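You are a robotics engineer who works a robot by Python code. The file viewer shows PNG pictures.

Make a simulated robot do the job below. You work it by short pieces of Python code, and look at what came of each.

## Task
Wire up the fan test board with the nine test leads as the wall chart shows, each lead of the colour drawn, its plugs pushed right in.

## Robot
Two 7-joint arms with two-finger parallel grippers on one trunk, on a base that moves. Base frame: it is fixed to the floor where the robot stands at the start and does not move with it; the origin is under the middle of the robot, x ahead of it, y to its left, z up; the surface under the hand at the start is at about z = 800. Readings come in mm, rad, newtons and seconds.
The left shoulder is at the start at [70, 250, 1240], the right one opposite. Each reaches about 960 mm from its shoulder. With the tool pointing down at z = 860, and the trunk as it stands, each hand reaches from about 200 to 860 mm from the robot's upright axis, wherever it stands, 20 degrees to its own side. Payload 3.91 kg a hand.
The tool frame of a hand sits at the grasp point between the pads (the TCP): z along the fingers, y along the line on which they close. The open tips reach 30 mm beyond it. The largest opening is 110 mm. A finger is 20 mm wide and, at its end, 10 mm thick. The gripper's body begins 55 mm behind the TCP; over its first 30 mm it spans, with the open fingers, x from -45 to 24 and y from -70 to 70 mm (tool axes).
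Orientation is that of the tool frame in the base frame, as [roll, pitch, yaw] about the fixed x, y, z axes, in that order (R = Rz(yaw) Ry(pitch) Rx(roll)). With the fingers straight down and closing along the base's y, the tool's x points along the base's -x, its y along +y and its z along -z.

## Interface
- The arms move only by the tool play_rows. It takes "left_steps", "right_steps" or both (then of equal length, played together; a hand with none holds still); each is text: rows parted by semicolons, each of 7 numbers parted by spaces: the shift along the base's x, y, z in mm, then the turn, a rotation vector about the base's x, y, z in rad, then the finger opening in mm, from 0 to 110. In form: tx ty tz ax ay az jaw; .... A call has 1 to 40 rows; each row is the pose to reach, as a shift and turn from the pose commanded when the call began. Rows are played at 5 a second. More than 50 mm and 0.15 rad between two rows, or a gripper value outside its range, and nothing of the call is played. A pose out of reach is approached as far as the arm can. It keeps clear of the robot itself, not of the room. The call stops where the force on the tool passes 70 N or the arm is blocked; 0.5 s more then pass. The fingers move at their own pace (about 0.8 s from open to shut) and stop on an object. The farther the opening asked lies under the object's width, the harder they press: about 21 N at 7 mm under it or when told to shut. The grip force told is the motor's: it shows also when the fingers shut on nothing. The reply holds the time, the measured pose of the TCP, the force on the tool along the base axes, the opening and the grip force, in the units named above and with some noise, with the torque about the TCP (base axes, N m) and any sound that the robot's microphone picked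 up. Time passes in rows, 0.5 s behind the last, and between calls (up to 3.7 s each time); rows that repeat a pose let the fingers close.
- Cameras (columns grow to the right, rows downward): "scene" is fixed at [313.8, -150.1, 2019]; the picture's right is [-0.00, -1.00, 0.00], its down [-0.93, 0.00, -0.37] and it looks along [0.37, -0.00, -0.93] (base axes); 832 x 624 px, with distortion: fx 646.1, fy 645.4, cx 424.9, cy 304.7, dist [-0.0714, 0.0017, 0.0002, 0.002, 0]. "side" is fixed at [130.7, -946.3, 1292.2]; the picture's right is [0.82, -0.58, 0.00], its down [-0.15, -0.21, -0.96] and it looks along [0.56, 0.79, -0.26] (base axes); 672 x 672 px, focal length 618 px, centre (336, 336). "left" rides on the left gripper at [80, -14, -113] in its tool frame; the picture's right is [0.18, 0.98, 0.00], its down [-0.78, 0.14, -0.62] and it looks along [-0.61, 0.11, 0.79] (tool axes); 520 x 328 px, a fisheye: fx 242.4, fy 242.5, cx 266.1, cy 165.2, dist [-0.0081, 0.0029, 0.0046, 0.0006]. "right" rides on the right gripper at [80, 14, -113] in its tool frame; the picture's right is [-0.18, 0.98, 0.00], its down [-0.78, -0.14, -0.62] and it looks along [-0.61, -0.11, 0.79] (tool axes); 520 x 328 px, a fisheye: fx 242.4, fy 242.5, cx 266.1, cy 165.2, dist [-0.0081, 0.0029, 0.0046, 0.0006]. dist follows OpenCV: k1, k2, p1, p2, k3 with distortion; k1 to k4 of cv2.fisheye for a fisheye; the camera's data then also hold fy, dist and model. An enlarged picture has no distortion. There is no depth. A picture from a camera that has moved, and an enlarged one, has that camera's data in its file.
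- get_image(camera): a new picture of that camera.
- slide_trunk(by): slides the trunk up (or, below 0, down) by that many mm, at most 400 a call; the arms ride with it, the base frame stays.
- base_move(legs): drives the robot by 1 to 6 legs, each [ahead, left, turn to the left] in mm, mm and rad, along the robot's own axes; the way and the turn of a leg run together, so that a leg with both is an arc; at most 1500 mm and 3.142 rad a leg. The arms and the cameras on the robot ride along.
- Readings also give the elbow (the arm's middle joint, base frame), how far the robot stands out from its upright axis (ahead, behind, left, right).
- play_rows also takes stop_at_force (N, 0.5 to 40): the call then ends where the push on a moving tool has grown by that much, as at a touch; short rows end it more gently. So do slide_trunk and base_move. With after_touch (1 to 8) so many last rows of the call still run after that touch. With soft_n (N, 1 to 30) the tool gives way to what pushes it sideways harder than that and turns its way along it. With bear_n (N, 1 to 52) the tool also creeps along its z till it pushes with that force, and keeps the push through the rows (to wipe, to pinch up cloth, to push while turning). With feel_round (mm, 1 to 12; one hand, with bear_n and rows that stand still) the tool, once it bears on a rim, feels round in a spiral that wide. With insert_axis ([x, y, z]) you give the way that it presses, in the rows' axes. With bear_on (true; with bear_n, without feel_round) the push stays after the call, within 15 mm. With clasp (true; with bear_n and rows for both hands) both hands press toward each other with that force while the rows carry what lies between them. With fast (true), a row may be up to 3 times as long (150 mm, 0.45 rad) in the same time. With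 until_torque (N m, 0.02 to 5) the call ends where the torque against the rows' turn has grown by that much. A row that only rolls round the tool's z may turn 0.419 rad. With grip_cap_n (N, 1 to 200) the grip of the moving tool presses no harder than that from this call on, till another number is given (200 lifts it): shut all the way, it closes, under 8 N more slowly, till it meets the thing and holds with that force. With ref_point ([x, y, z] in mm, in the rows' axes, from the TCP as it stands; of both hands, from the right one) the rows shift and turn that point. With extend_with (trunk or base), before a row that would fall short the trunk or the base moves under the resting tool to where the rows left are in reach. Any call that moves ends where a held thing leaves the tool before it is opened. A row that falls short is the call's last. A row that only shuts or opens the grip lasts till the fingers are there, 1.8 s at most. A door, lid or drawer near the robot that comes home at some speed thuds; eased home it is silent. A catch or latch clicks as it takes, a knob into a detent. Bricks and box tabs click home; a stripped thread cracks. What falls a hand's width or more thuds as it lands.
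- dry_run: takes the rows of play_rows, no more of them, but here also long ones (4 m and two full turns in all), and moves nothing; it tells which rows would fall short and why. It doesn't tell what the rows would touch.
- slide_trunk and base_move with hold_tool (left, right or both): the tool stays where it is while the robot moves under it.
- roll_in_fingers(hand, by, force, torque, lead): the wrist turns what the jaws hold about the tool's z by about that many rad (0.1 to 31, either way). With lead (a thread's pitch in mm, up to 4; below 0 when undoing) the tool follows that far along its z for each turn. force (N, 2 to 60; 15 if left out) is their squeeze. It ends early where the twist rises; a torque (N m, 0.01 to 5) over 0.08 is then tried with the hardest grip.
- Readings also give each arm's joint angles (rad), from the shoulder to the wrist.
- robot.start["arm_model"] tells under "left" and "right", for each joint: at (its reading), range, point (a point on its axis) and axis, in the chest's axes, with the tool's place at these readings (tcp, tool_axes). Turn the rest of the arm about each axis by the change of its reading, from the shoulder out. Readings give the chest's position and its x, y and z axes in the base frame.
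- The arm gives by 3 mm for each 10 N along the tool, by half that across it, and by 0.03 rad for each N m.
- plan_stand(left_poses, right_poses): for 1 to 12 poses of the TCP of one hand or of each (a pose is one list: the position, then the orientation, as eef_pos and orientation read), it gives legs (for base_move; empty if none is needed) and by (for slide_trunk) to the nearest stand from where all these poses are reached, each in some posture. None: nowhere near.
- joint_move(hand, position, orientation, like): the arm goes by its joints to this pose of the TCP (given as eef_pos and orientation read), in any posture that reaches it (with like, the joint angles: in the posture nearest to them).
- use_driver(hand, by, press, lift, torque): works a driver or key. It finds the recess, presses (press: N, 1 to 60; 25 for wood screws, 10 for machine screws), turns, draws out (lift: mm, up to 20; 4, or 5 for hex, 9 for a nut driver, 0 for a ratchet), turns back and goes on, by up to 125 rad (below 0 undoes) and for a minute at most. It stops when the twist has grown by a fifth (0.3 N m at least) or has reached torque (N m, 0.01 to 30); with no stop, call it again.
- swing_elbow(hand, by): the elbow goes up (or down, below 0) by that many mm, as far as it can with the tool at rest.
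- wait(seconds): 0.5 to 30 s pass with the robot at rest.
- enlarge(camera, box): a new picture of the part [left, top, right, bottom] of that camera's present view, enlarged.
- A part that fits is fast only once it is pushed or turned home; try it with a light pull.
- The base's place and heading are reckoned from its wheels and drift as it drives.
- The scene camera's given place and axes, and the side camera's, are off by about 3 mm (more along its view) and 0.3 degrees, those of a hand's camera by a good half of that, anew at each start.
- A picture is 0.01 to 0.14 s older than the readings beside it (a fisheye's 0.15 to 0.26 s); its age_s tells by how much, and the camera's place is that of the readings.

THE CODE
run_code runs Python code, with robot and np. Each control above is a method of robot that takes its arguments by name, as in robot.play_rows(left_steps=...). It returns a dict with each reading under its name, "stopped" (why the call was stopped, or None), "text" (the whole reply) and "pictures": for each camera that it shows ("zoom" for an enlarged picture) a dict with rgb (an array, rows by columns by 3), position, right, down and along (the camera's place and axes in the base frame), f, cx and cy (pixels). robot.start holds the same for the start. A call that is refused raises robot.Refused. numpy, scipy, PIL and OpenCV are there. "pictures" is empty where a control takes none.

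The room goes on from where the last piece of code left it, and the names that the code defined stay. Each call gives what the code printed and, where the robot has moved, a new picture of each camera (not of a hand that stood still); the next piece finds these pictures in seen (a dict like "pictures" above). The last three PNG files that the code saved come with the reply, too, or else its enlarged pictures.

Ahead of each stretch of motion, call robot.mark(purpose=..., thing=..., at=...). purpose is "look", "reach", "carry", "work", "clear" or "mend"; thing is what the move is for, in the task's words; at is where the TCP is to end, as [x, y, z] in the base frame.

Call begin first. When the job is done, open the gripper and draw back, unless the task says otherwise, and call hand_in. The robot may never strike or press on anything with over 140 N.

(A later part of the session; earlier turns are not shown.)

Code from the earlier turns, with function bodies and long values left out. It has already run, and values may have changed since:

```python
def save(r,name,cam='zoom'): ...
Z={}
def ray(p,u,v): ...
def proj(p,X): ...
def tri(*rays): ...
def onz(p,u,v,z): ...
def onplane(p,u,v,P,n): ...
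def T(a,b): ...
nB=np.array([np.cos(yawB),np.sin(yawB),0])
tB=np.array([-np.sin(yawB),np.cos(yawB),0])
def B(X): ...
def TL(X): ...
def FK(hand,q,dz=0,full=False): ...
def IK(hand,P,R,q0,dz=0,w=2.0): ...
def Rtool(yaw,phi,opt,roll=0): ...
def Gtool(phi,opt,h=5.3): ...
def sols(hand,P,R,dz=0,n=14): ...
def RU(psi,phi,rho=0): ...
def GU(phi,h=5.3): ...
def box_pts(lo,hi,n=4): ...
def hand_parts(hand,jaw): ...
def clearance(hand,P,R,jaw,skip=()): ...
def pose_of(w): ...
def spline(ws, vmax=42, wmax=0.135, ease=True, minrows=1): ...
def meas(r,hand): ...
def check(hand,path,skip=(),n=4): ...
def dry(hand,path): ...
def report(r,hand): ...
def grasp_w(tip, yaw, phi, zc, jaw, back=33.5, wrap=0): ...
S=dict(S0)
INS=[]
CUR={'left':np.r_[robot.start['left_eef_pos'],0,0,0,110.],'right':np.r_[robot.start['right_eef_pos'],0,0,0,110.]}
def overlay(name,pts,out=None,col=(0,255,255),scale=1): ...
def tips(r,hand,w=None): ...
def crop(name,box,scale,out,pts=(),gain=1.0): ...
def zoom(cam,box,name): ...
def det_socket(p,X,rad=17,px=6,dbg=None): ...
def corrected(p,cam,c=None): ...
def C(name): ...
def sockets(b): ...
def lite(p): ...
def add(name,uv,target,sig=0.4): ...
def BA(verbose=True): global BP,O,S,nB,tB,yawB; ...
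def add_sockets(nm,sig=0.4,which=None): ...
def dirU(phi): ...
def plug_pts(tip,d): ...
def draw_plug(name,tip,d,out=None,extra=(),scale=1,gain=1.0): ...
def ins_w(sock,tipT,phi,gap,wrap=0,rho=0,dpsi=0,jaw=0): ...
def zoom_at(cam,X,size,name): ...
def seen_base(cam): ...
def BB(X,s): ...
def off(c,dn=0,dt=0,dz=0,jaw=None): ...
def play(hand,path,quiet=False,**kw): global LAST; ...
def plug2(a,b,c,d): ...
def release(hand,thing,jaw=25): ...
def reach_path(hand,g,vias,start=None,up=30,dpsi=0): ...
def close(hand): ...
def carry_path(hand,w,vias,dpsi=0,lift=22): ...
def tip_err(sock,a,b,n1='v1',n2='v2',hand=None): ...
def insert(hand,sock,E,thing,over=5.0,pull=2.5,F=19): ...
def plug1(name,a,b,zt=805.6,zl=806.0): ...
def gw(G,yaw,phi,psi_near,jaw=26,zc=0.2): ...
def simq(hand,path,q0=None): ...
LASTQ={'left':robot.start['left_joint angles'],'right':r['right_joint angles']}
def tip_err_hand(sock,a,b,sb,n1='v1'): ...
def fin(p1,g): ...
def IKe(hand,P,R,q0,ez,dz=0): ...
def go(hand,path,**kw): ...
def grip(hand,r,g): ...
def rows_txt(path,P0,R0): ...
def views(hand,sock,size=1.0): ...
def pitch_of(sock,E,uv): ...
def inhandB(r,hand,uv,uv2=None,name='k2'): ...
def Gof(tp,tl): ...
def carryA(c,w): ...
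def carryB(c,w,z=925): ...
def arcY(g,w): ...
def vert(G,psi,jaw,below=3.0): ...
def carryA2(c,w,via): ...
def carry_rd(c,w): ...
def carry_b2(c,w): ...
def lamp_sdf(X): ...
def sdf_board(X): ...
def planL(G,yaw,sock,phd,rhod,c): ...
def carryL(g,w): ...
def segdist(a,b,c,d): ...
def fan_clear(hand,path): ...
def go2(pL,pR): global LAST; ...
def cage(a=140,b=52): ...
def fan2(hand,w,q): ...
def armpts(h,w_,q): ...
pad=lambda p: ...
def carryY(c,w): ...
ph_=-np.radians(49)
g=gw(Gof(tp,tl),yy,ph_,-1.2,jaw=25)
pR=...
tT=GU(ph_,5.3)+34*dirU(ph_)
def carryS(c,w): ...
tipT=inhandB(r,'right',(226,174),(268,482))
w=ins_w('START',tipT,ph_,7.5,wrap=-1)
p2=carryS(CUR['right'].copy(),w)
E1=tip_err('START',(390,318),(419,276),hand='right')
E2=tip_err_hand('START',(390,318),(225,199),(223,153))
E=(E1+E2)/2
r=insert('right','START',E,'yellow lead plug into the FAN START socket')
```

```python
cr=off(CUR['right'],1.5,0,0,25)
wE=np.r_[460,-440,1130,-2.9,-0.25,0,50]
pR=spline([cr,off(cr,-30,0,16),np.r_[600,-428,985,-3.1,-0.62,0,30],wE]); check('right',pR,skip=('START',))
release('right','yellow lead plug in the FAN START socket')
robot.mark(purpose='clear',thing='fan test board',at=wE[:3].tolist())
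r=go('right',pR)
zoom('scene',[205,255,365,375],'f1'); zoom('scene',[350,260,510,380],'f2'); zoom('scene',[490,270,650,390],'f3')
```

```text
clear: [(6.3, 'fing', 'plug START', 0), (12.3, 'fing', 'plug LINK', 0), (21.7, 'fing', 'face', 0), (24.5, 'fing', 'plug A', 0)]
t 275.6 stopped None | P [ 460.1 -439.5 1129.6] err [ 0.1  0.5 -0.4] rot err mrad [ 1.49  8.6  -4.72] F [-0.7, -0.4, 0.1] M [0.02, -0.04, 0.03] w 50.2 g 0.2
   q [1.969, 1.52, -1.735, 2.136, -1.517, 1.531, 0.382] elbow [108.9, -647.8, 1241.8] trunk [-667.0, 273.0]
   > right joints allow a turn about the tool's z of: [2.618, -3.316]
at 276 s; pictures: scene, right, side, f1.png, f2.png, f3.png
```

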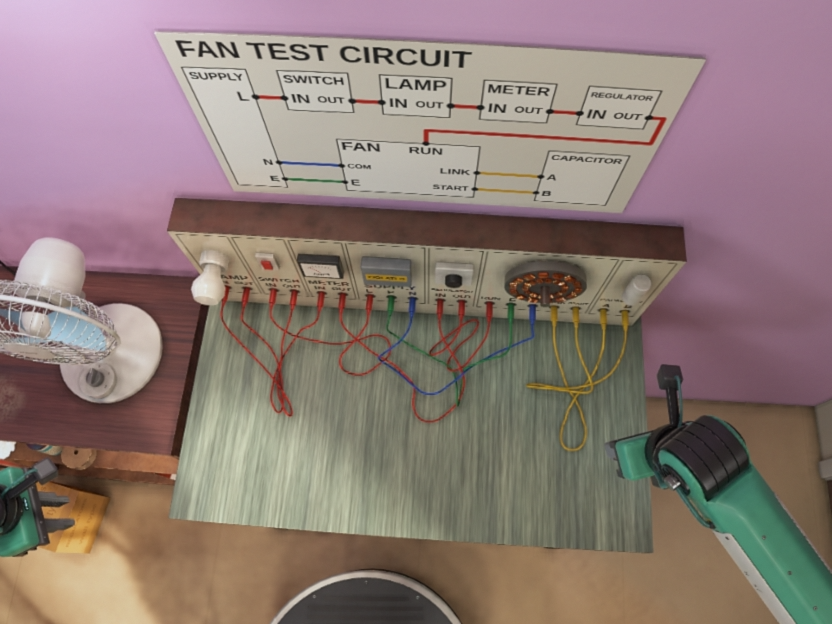

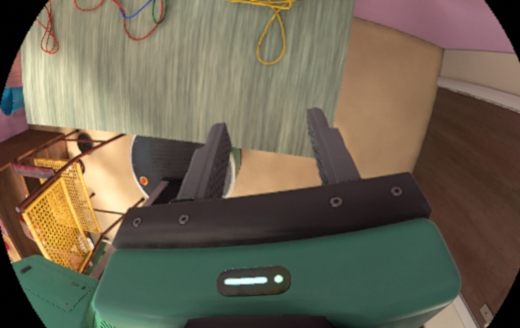

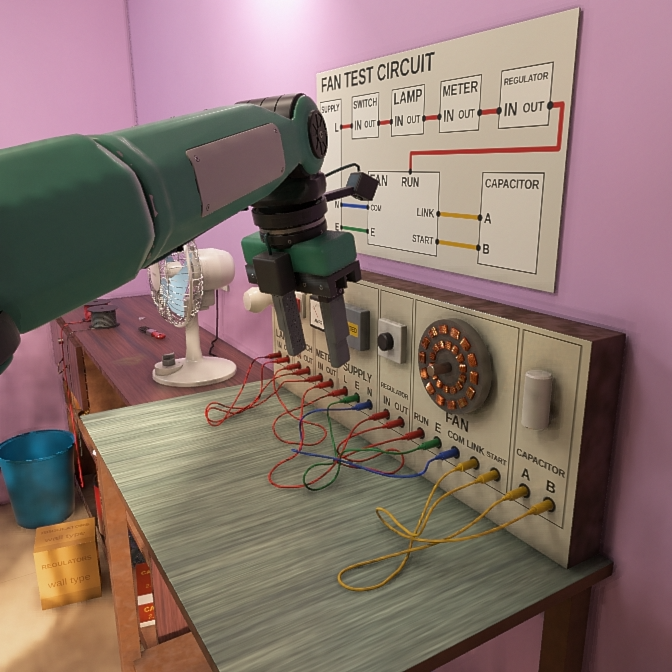

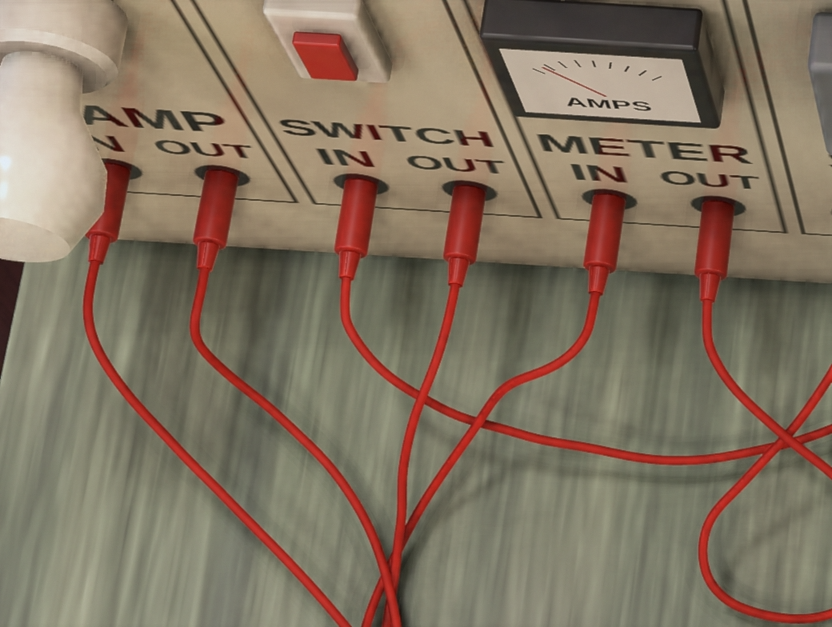

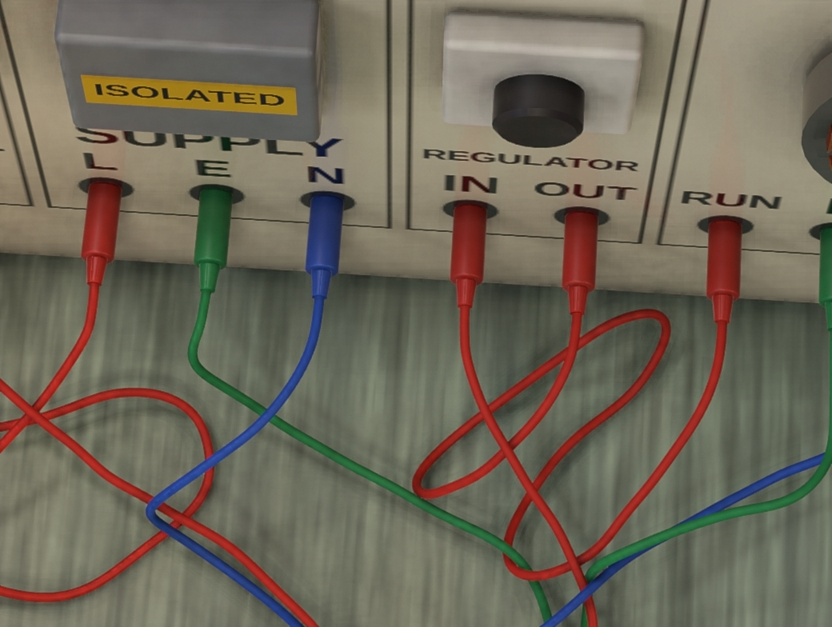

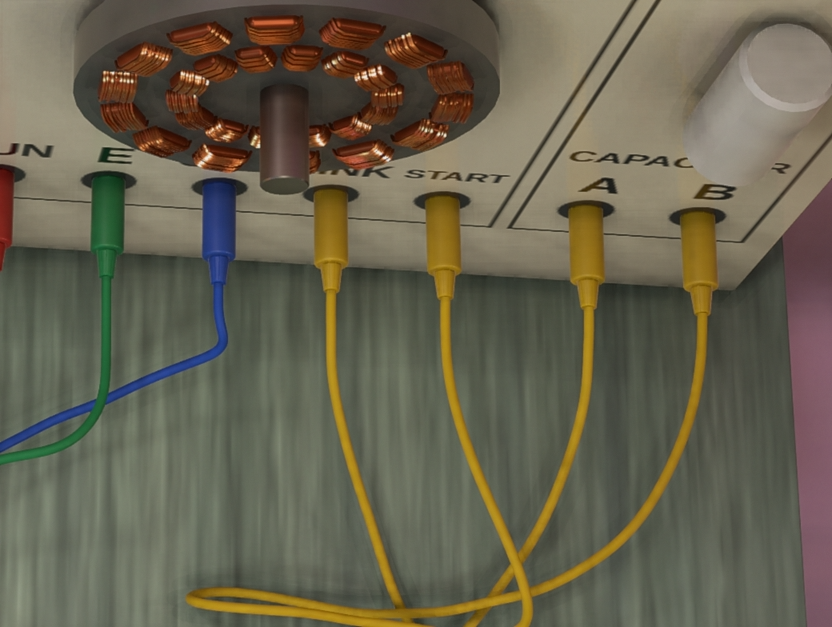

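```python
from PIL import Image
ks=list(S); tiles=[]
for k in ks:
    zoom_at('side',S[k]-16*nB,60,'tmp'); q=C('tmp'); im=Z['tmp']['rgb'].copy().astype(float); im=np.clip(im*1.3,0,255).astype(np.uint8)
    import cv2
    for dn,rad in ((0,6),(-28,6),(-38,2.2)):
        for a in np.linspace(0,2*np.pi,28,endpoint=False):
            u=proj(q,S[k]+dn*nB+rad*(np.cos(a)*tB+np.sin(a)*np.array([0,0,1.]))); cv2.circle(im,(int(u[0]),int(u[1])),2,(0,255,255),-1)
    u=proj(q,S[k]-16*nB); x0=int(np.clip(u[0]-200,0,im.shape[1]-400)); y0=int(np.clip(u[1]-130,0,im.shape[0]-260))
    t=cv2.resize(im[y0:y0+260,x0:x0+400],(300,195),interpolation=cv2.INTER_AREA); cv2.putText(t,k,(4,18),0,0.6,(255,255,255),2); tiles.append(t)
tiles+= [np.zeros_like(tiles[0])]*2
Image.fromarray(np.vstack([np.hstack(tiles[i*4:i*4+4]) for i in range(5)])).save('flush.png')
a=robot.start['pictures']['scene']['rgb']; b=robot.get_image(camera='scene')['pictures']['scene']['rgb']
Image.fromarray(np.hstack([a,b])).save('cmp.png')
zoom('scene',[150,25,710,220],'chart')
```

```text
at 276 s; pictures: flush.png, cmp.png, chart.png
```

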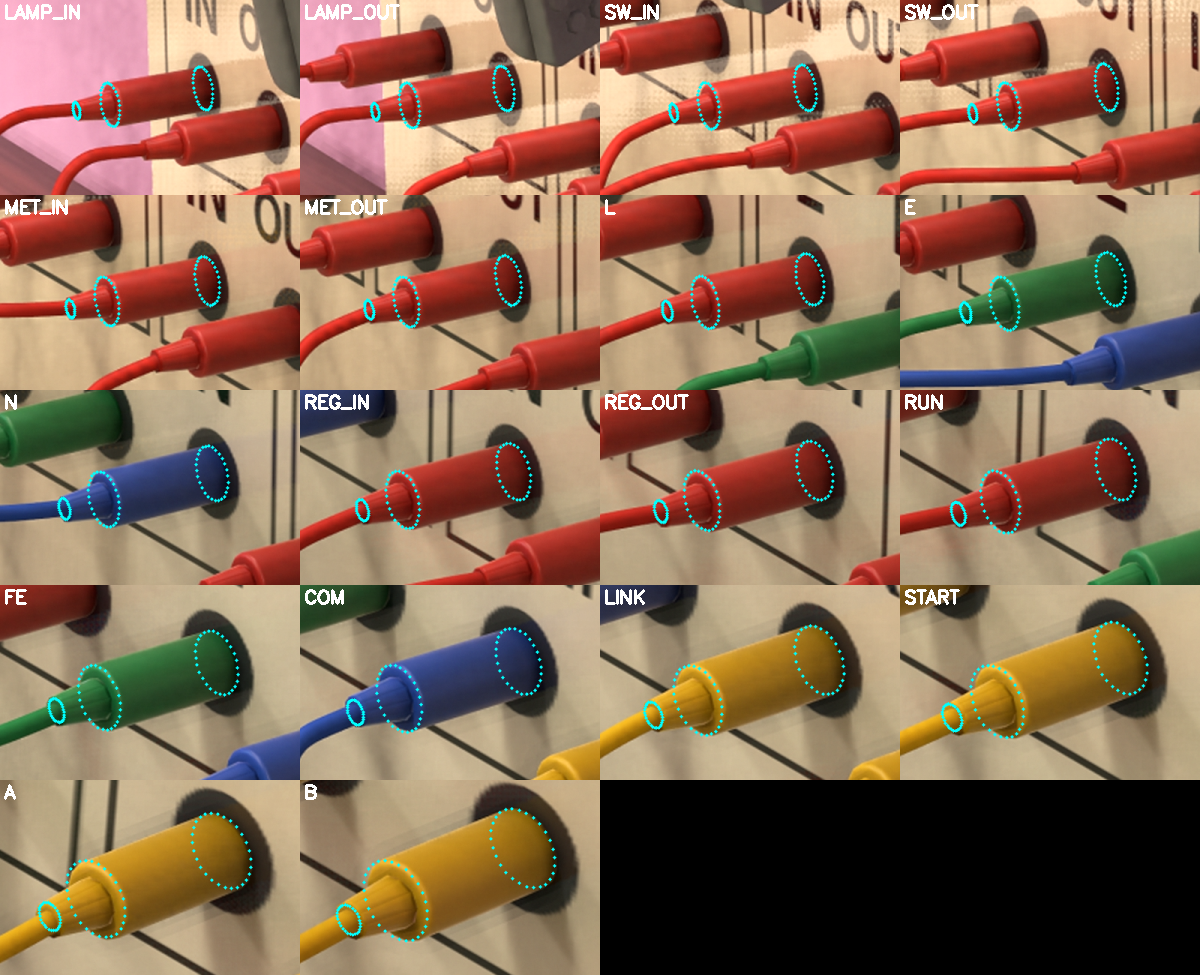

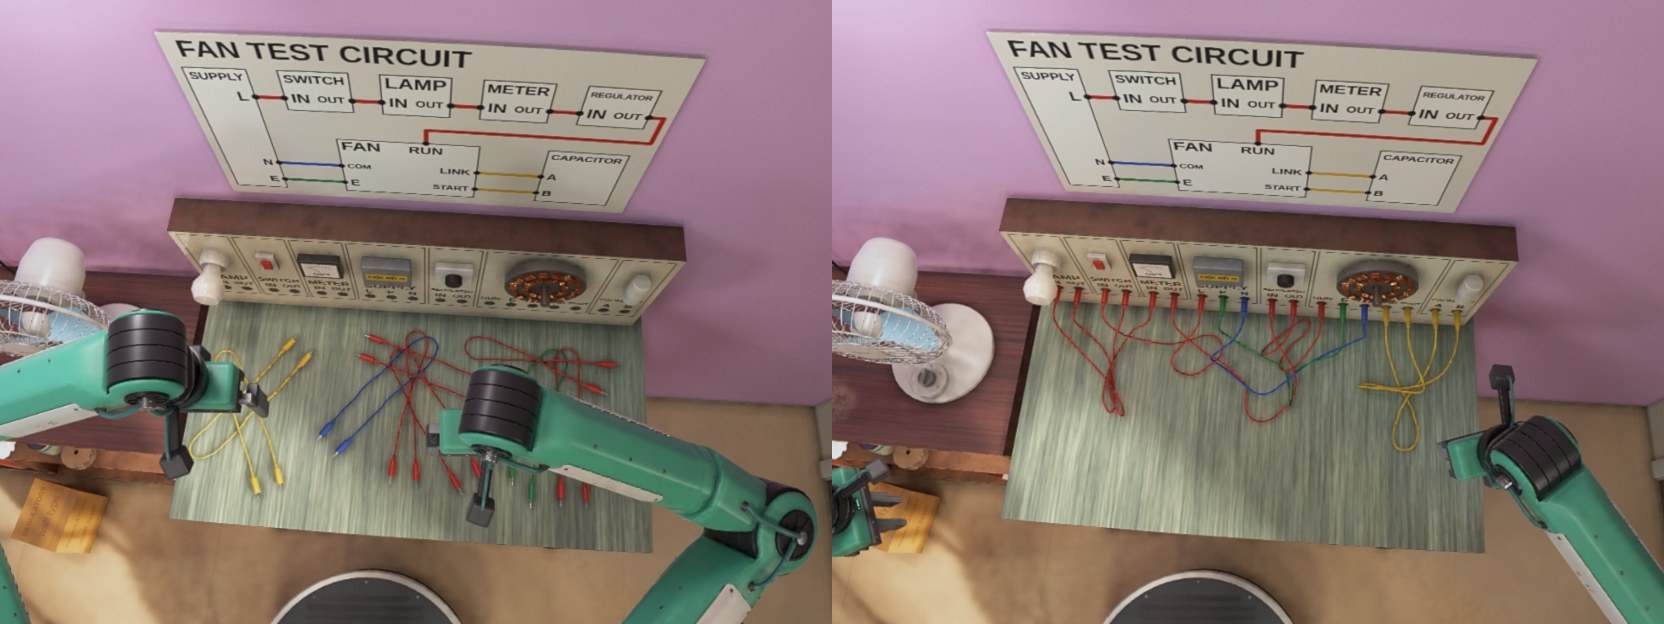

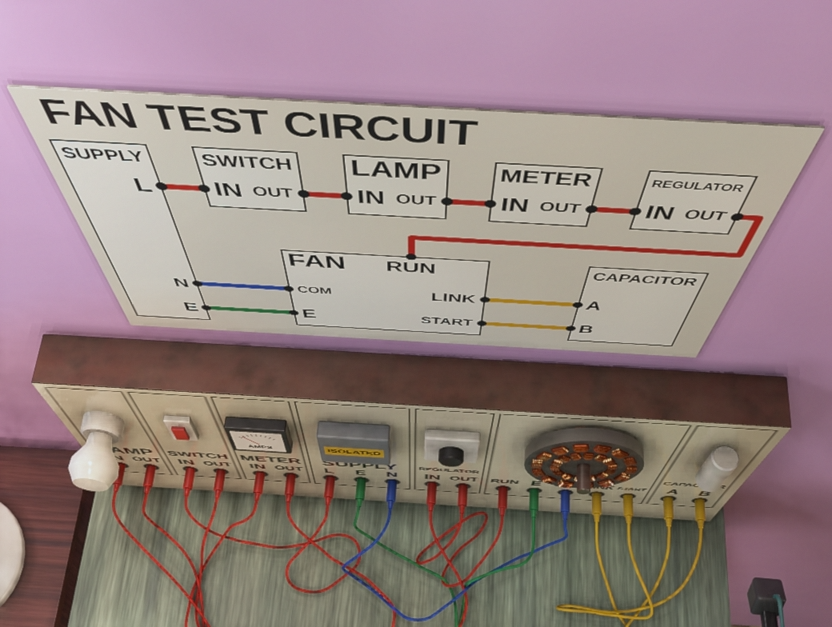

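```python
zoom('scene',[225,335,335,420],'g1'); zoom('side',[198,345,318,445],'g2')
```

```text
at 276 s; pictures: g1.png, g2.png
```

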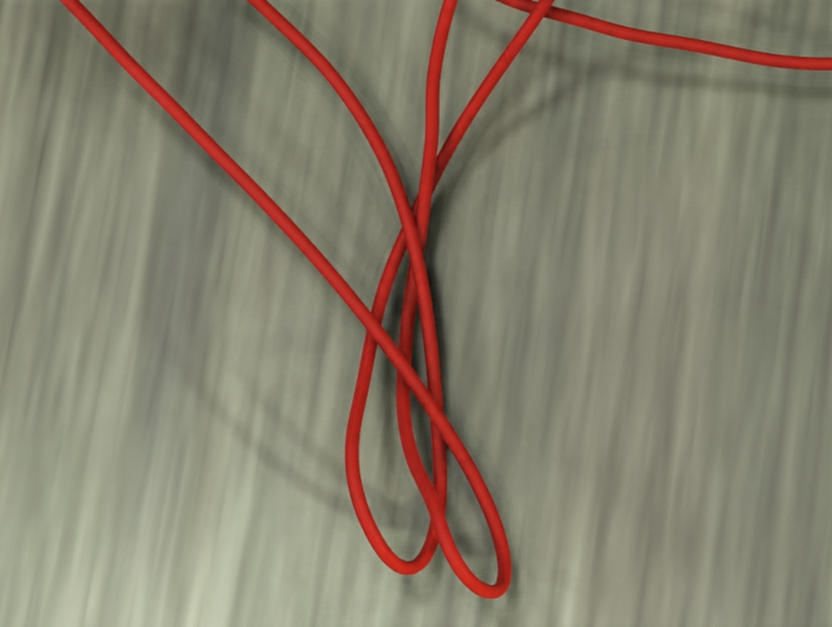

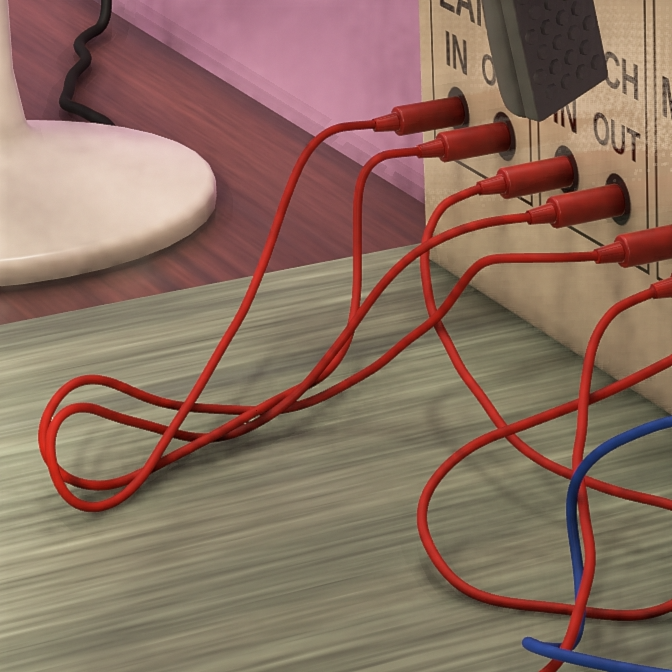

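Request:
hand_in()

```text
Handed in.
```

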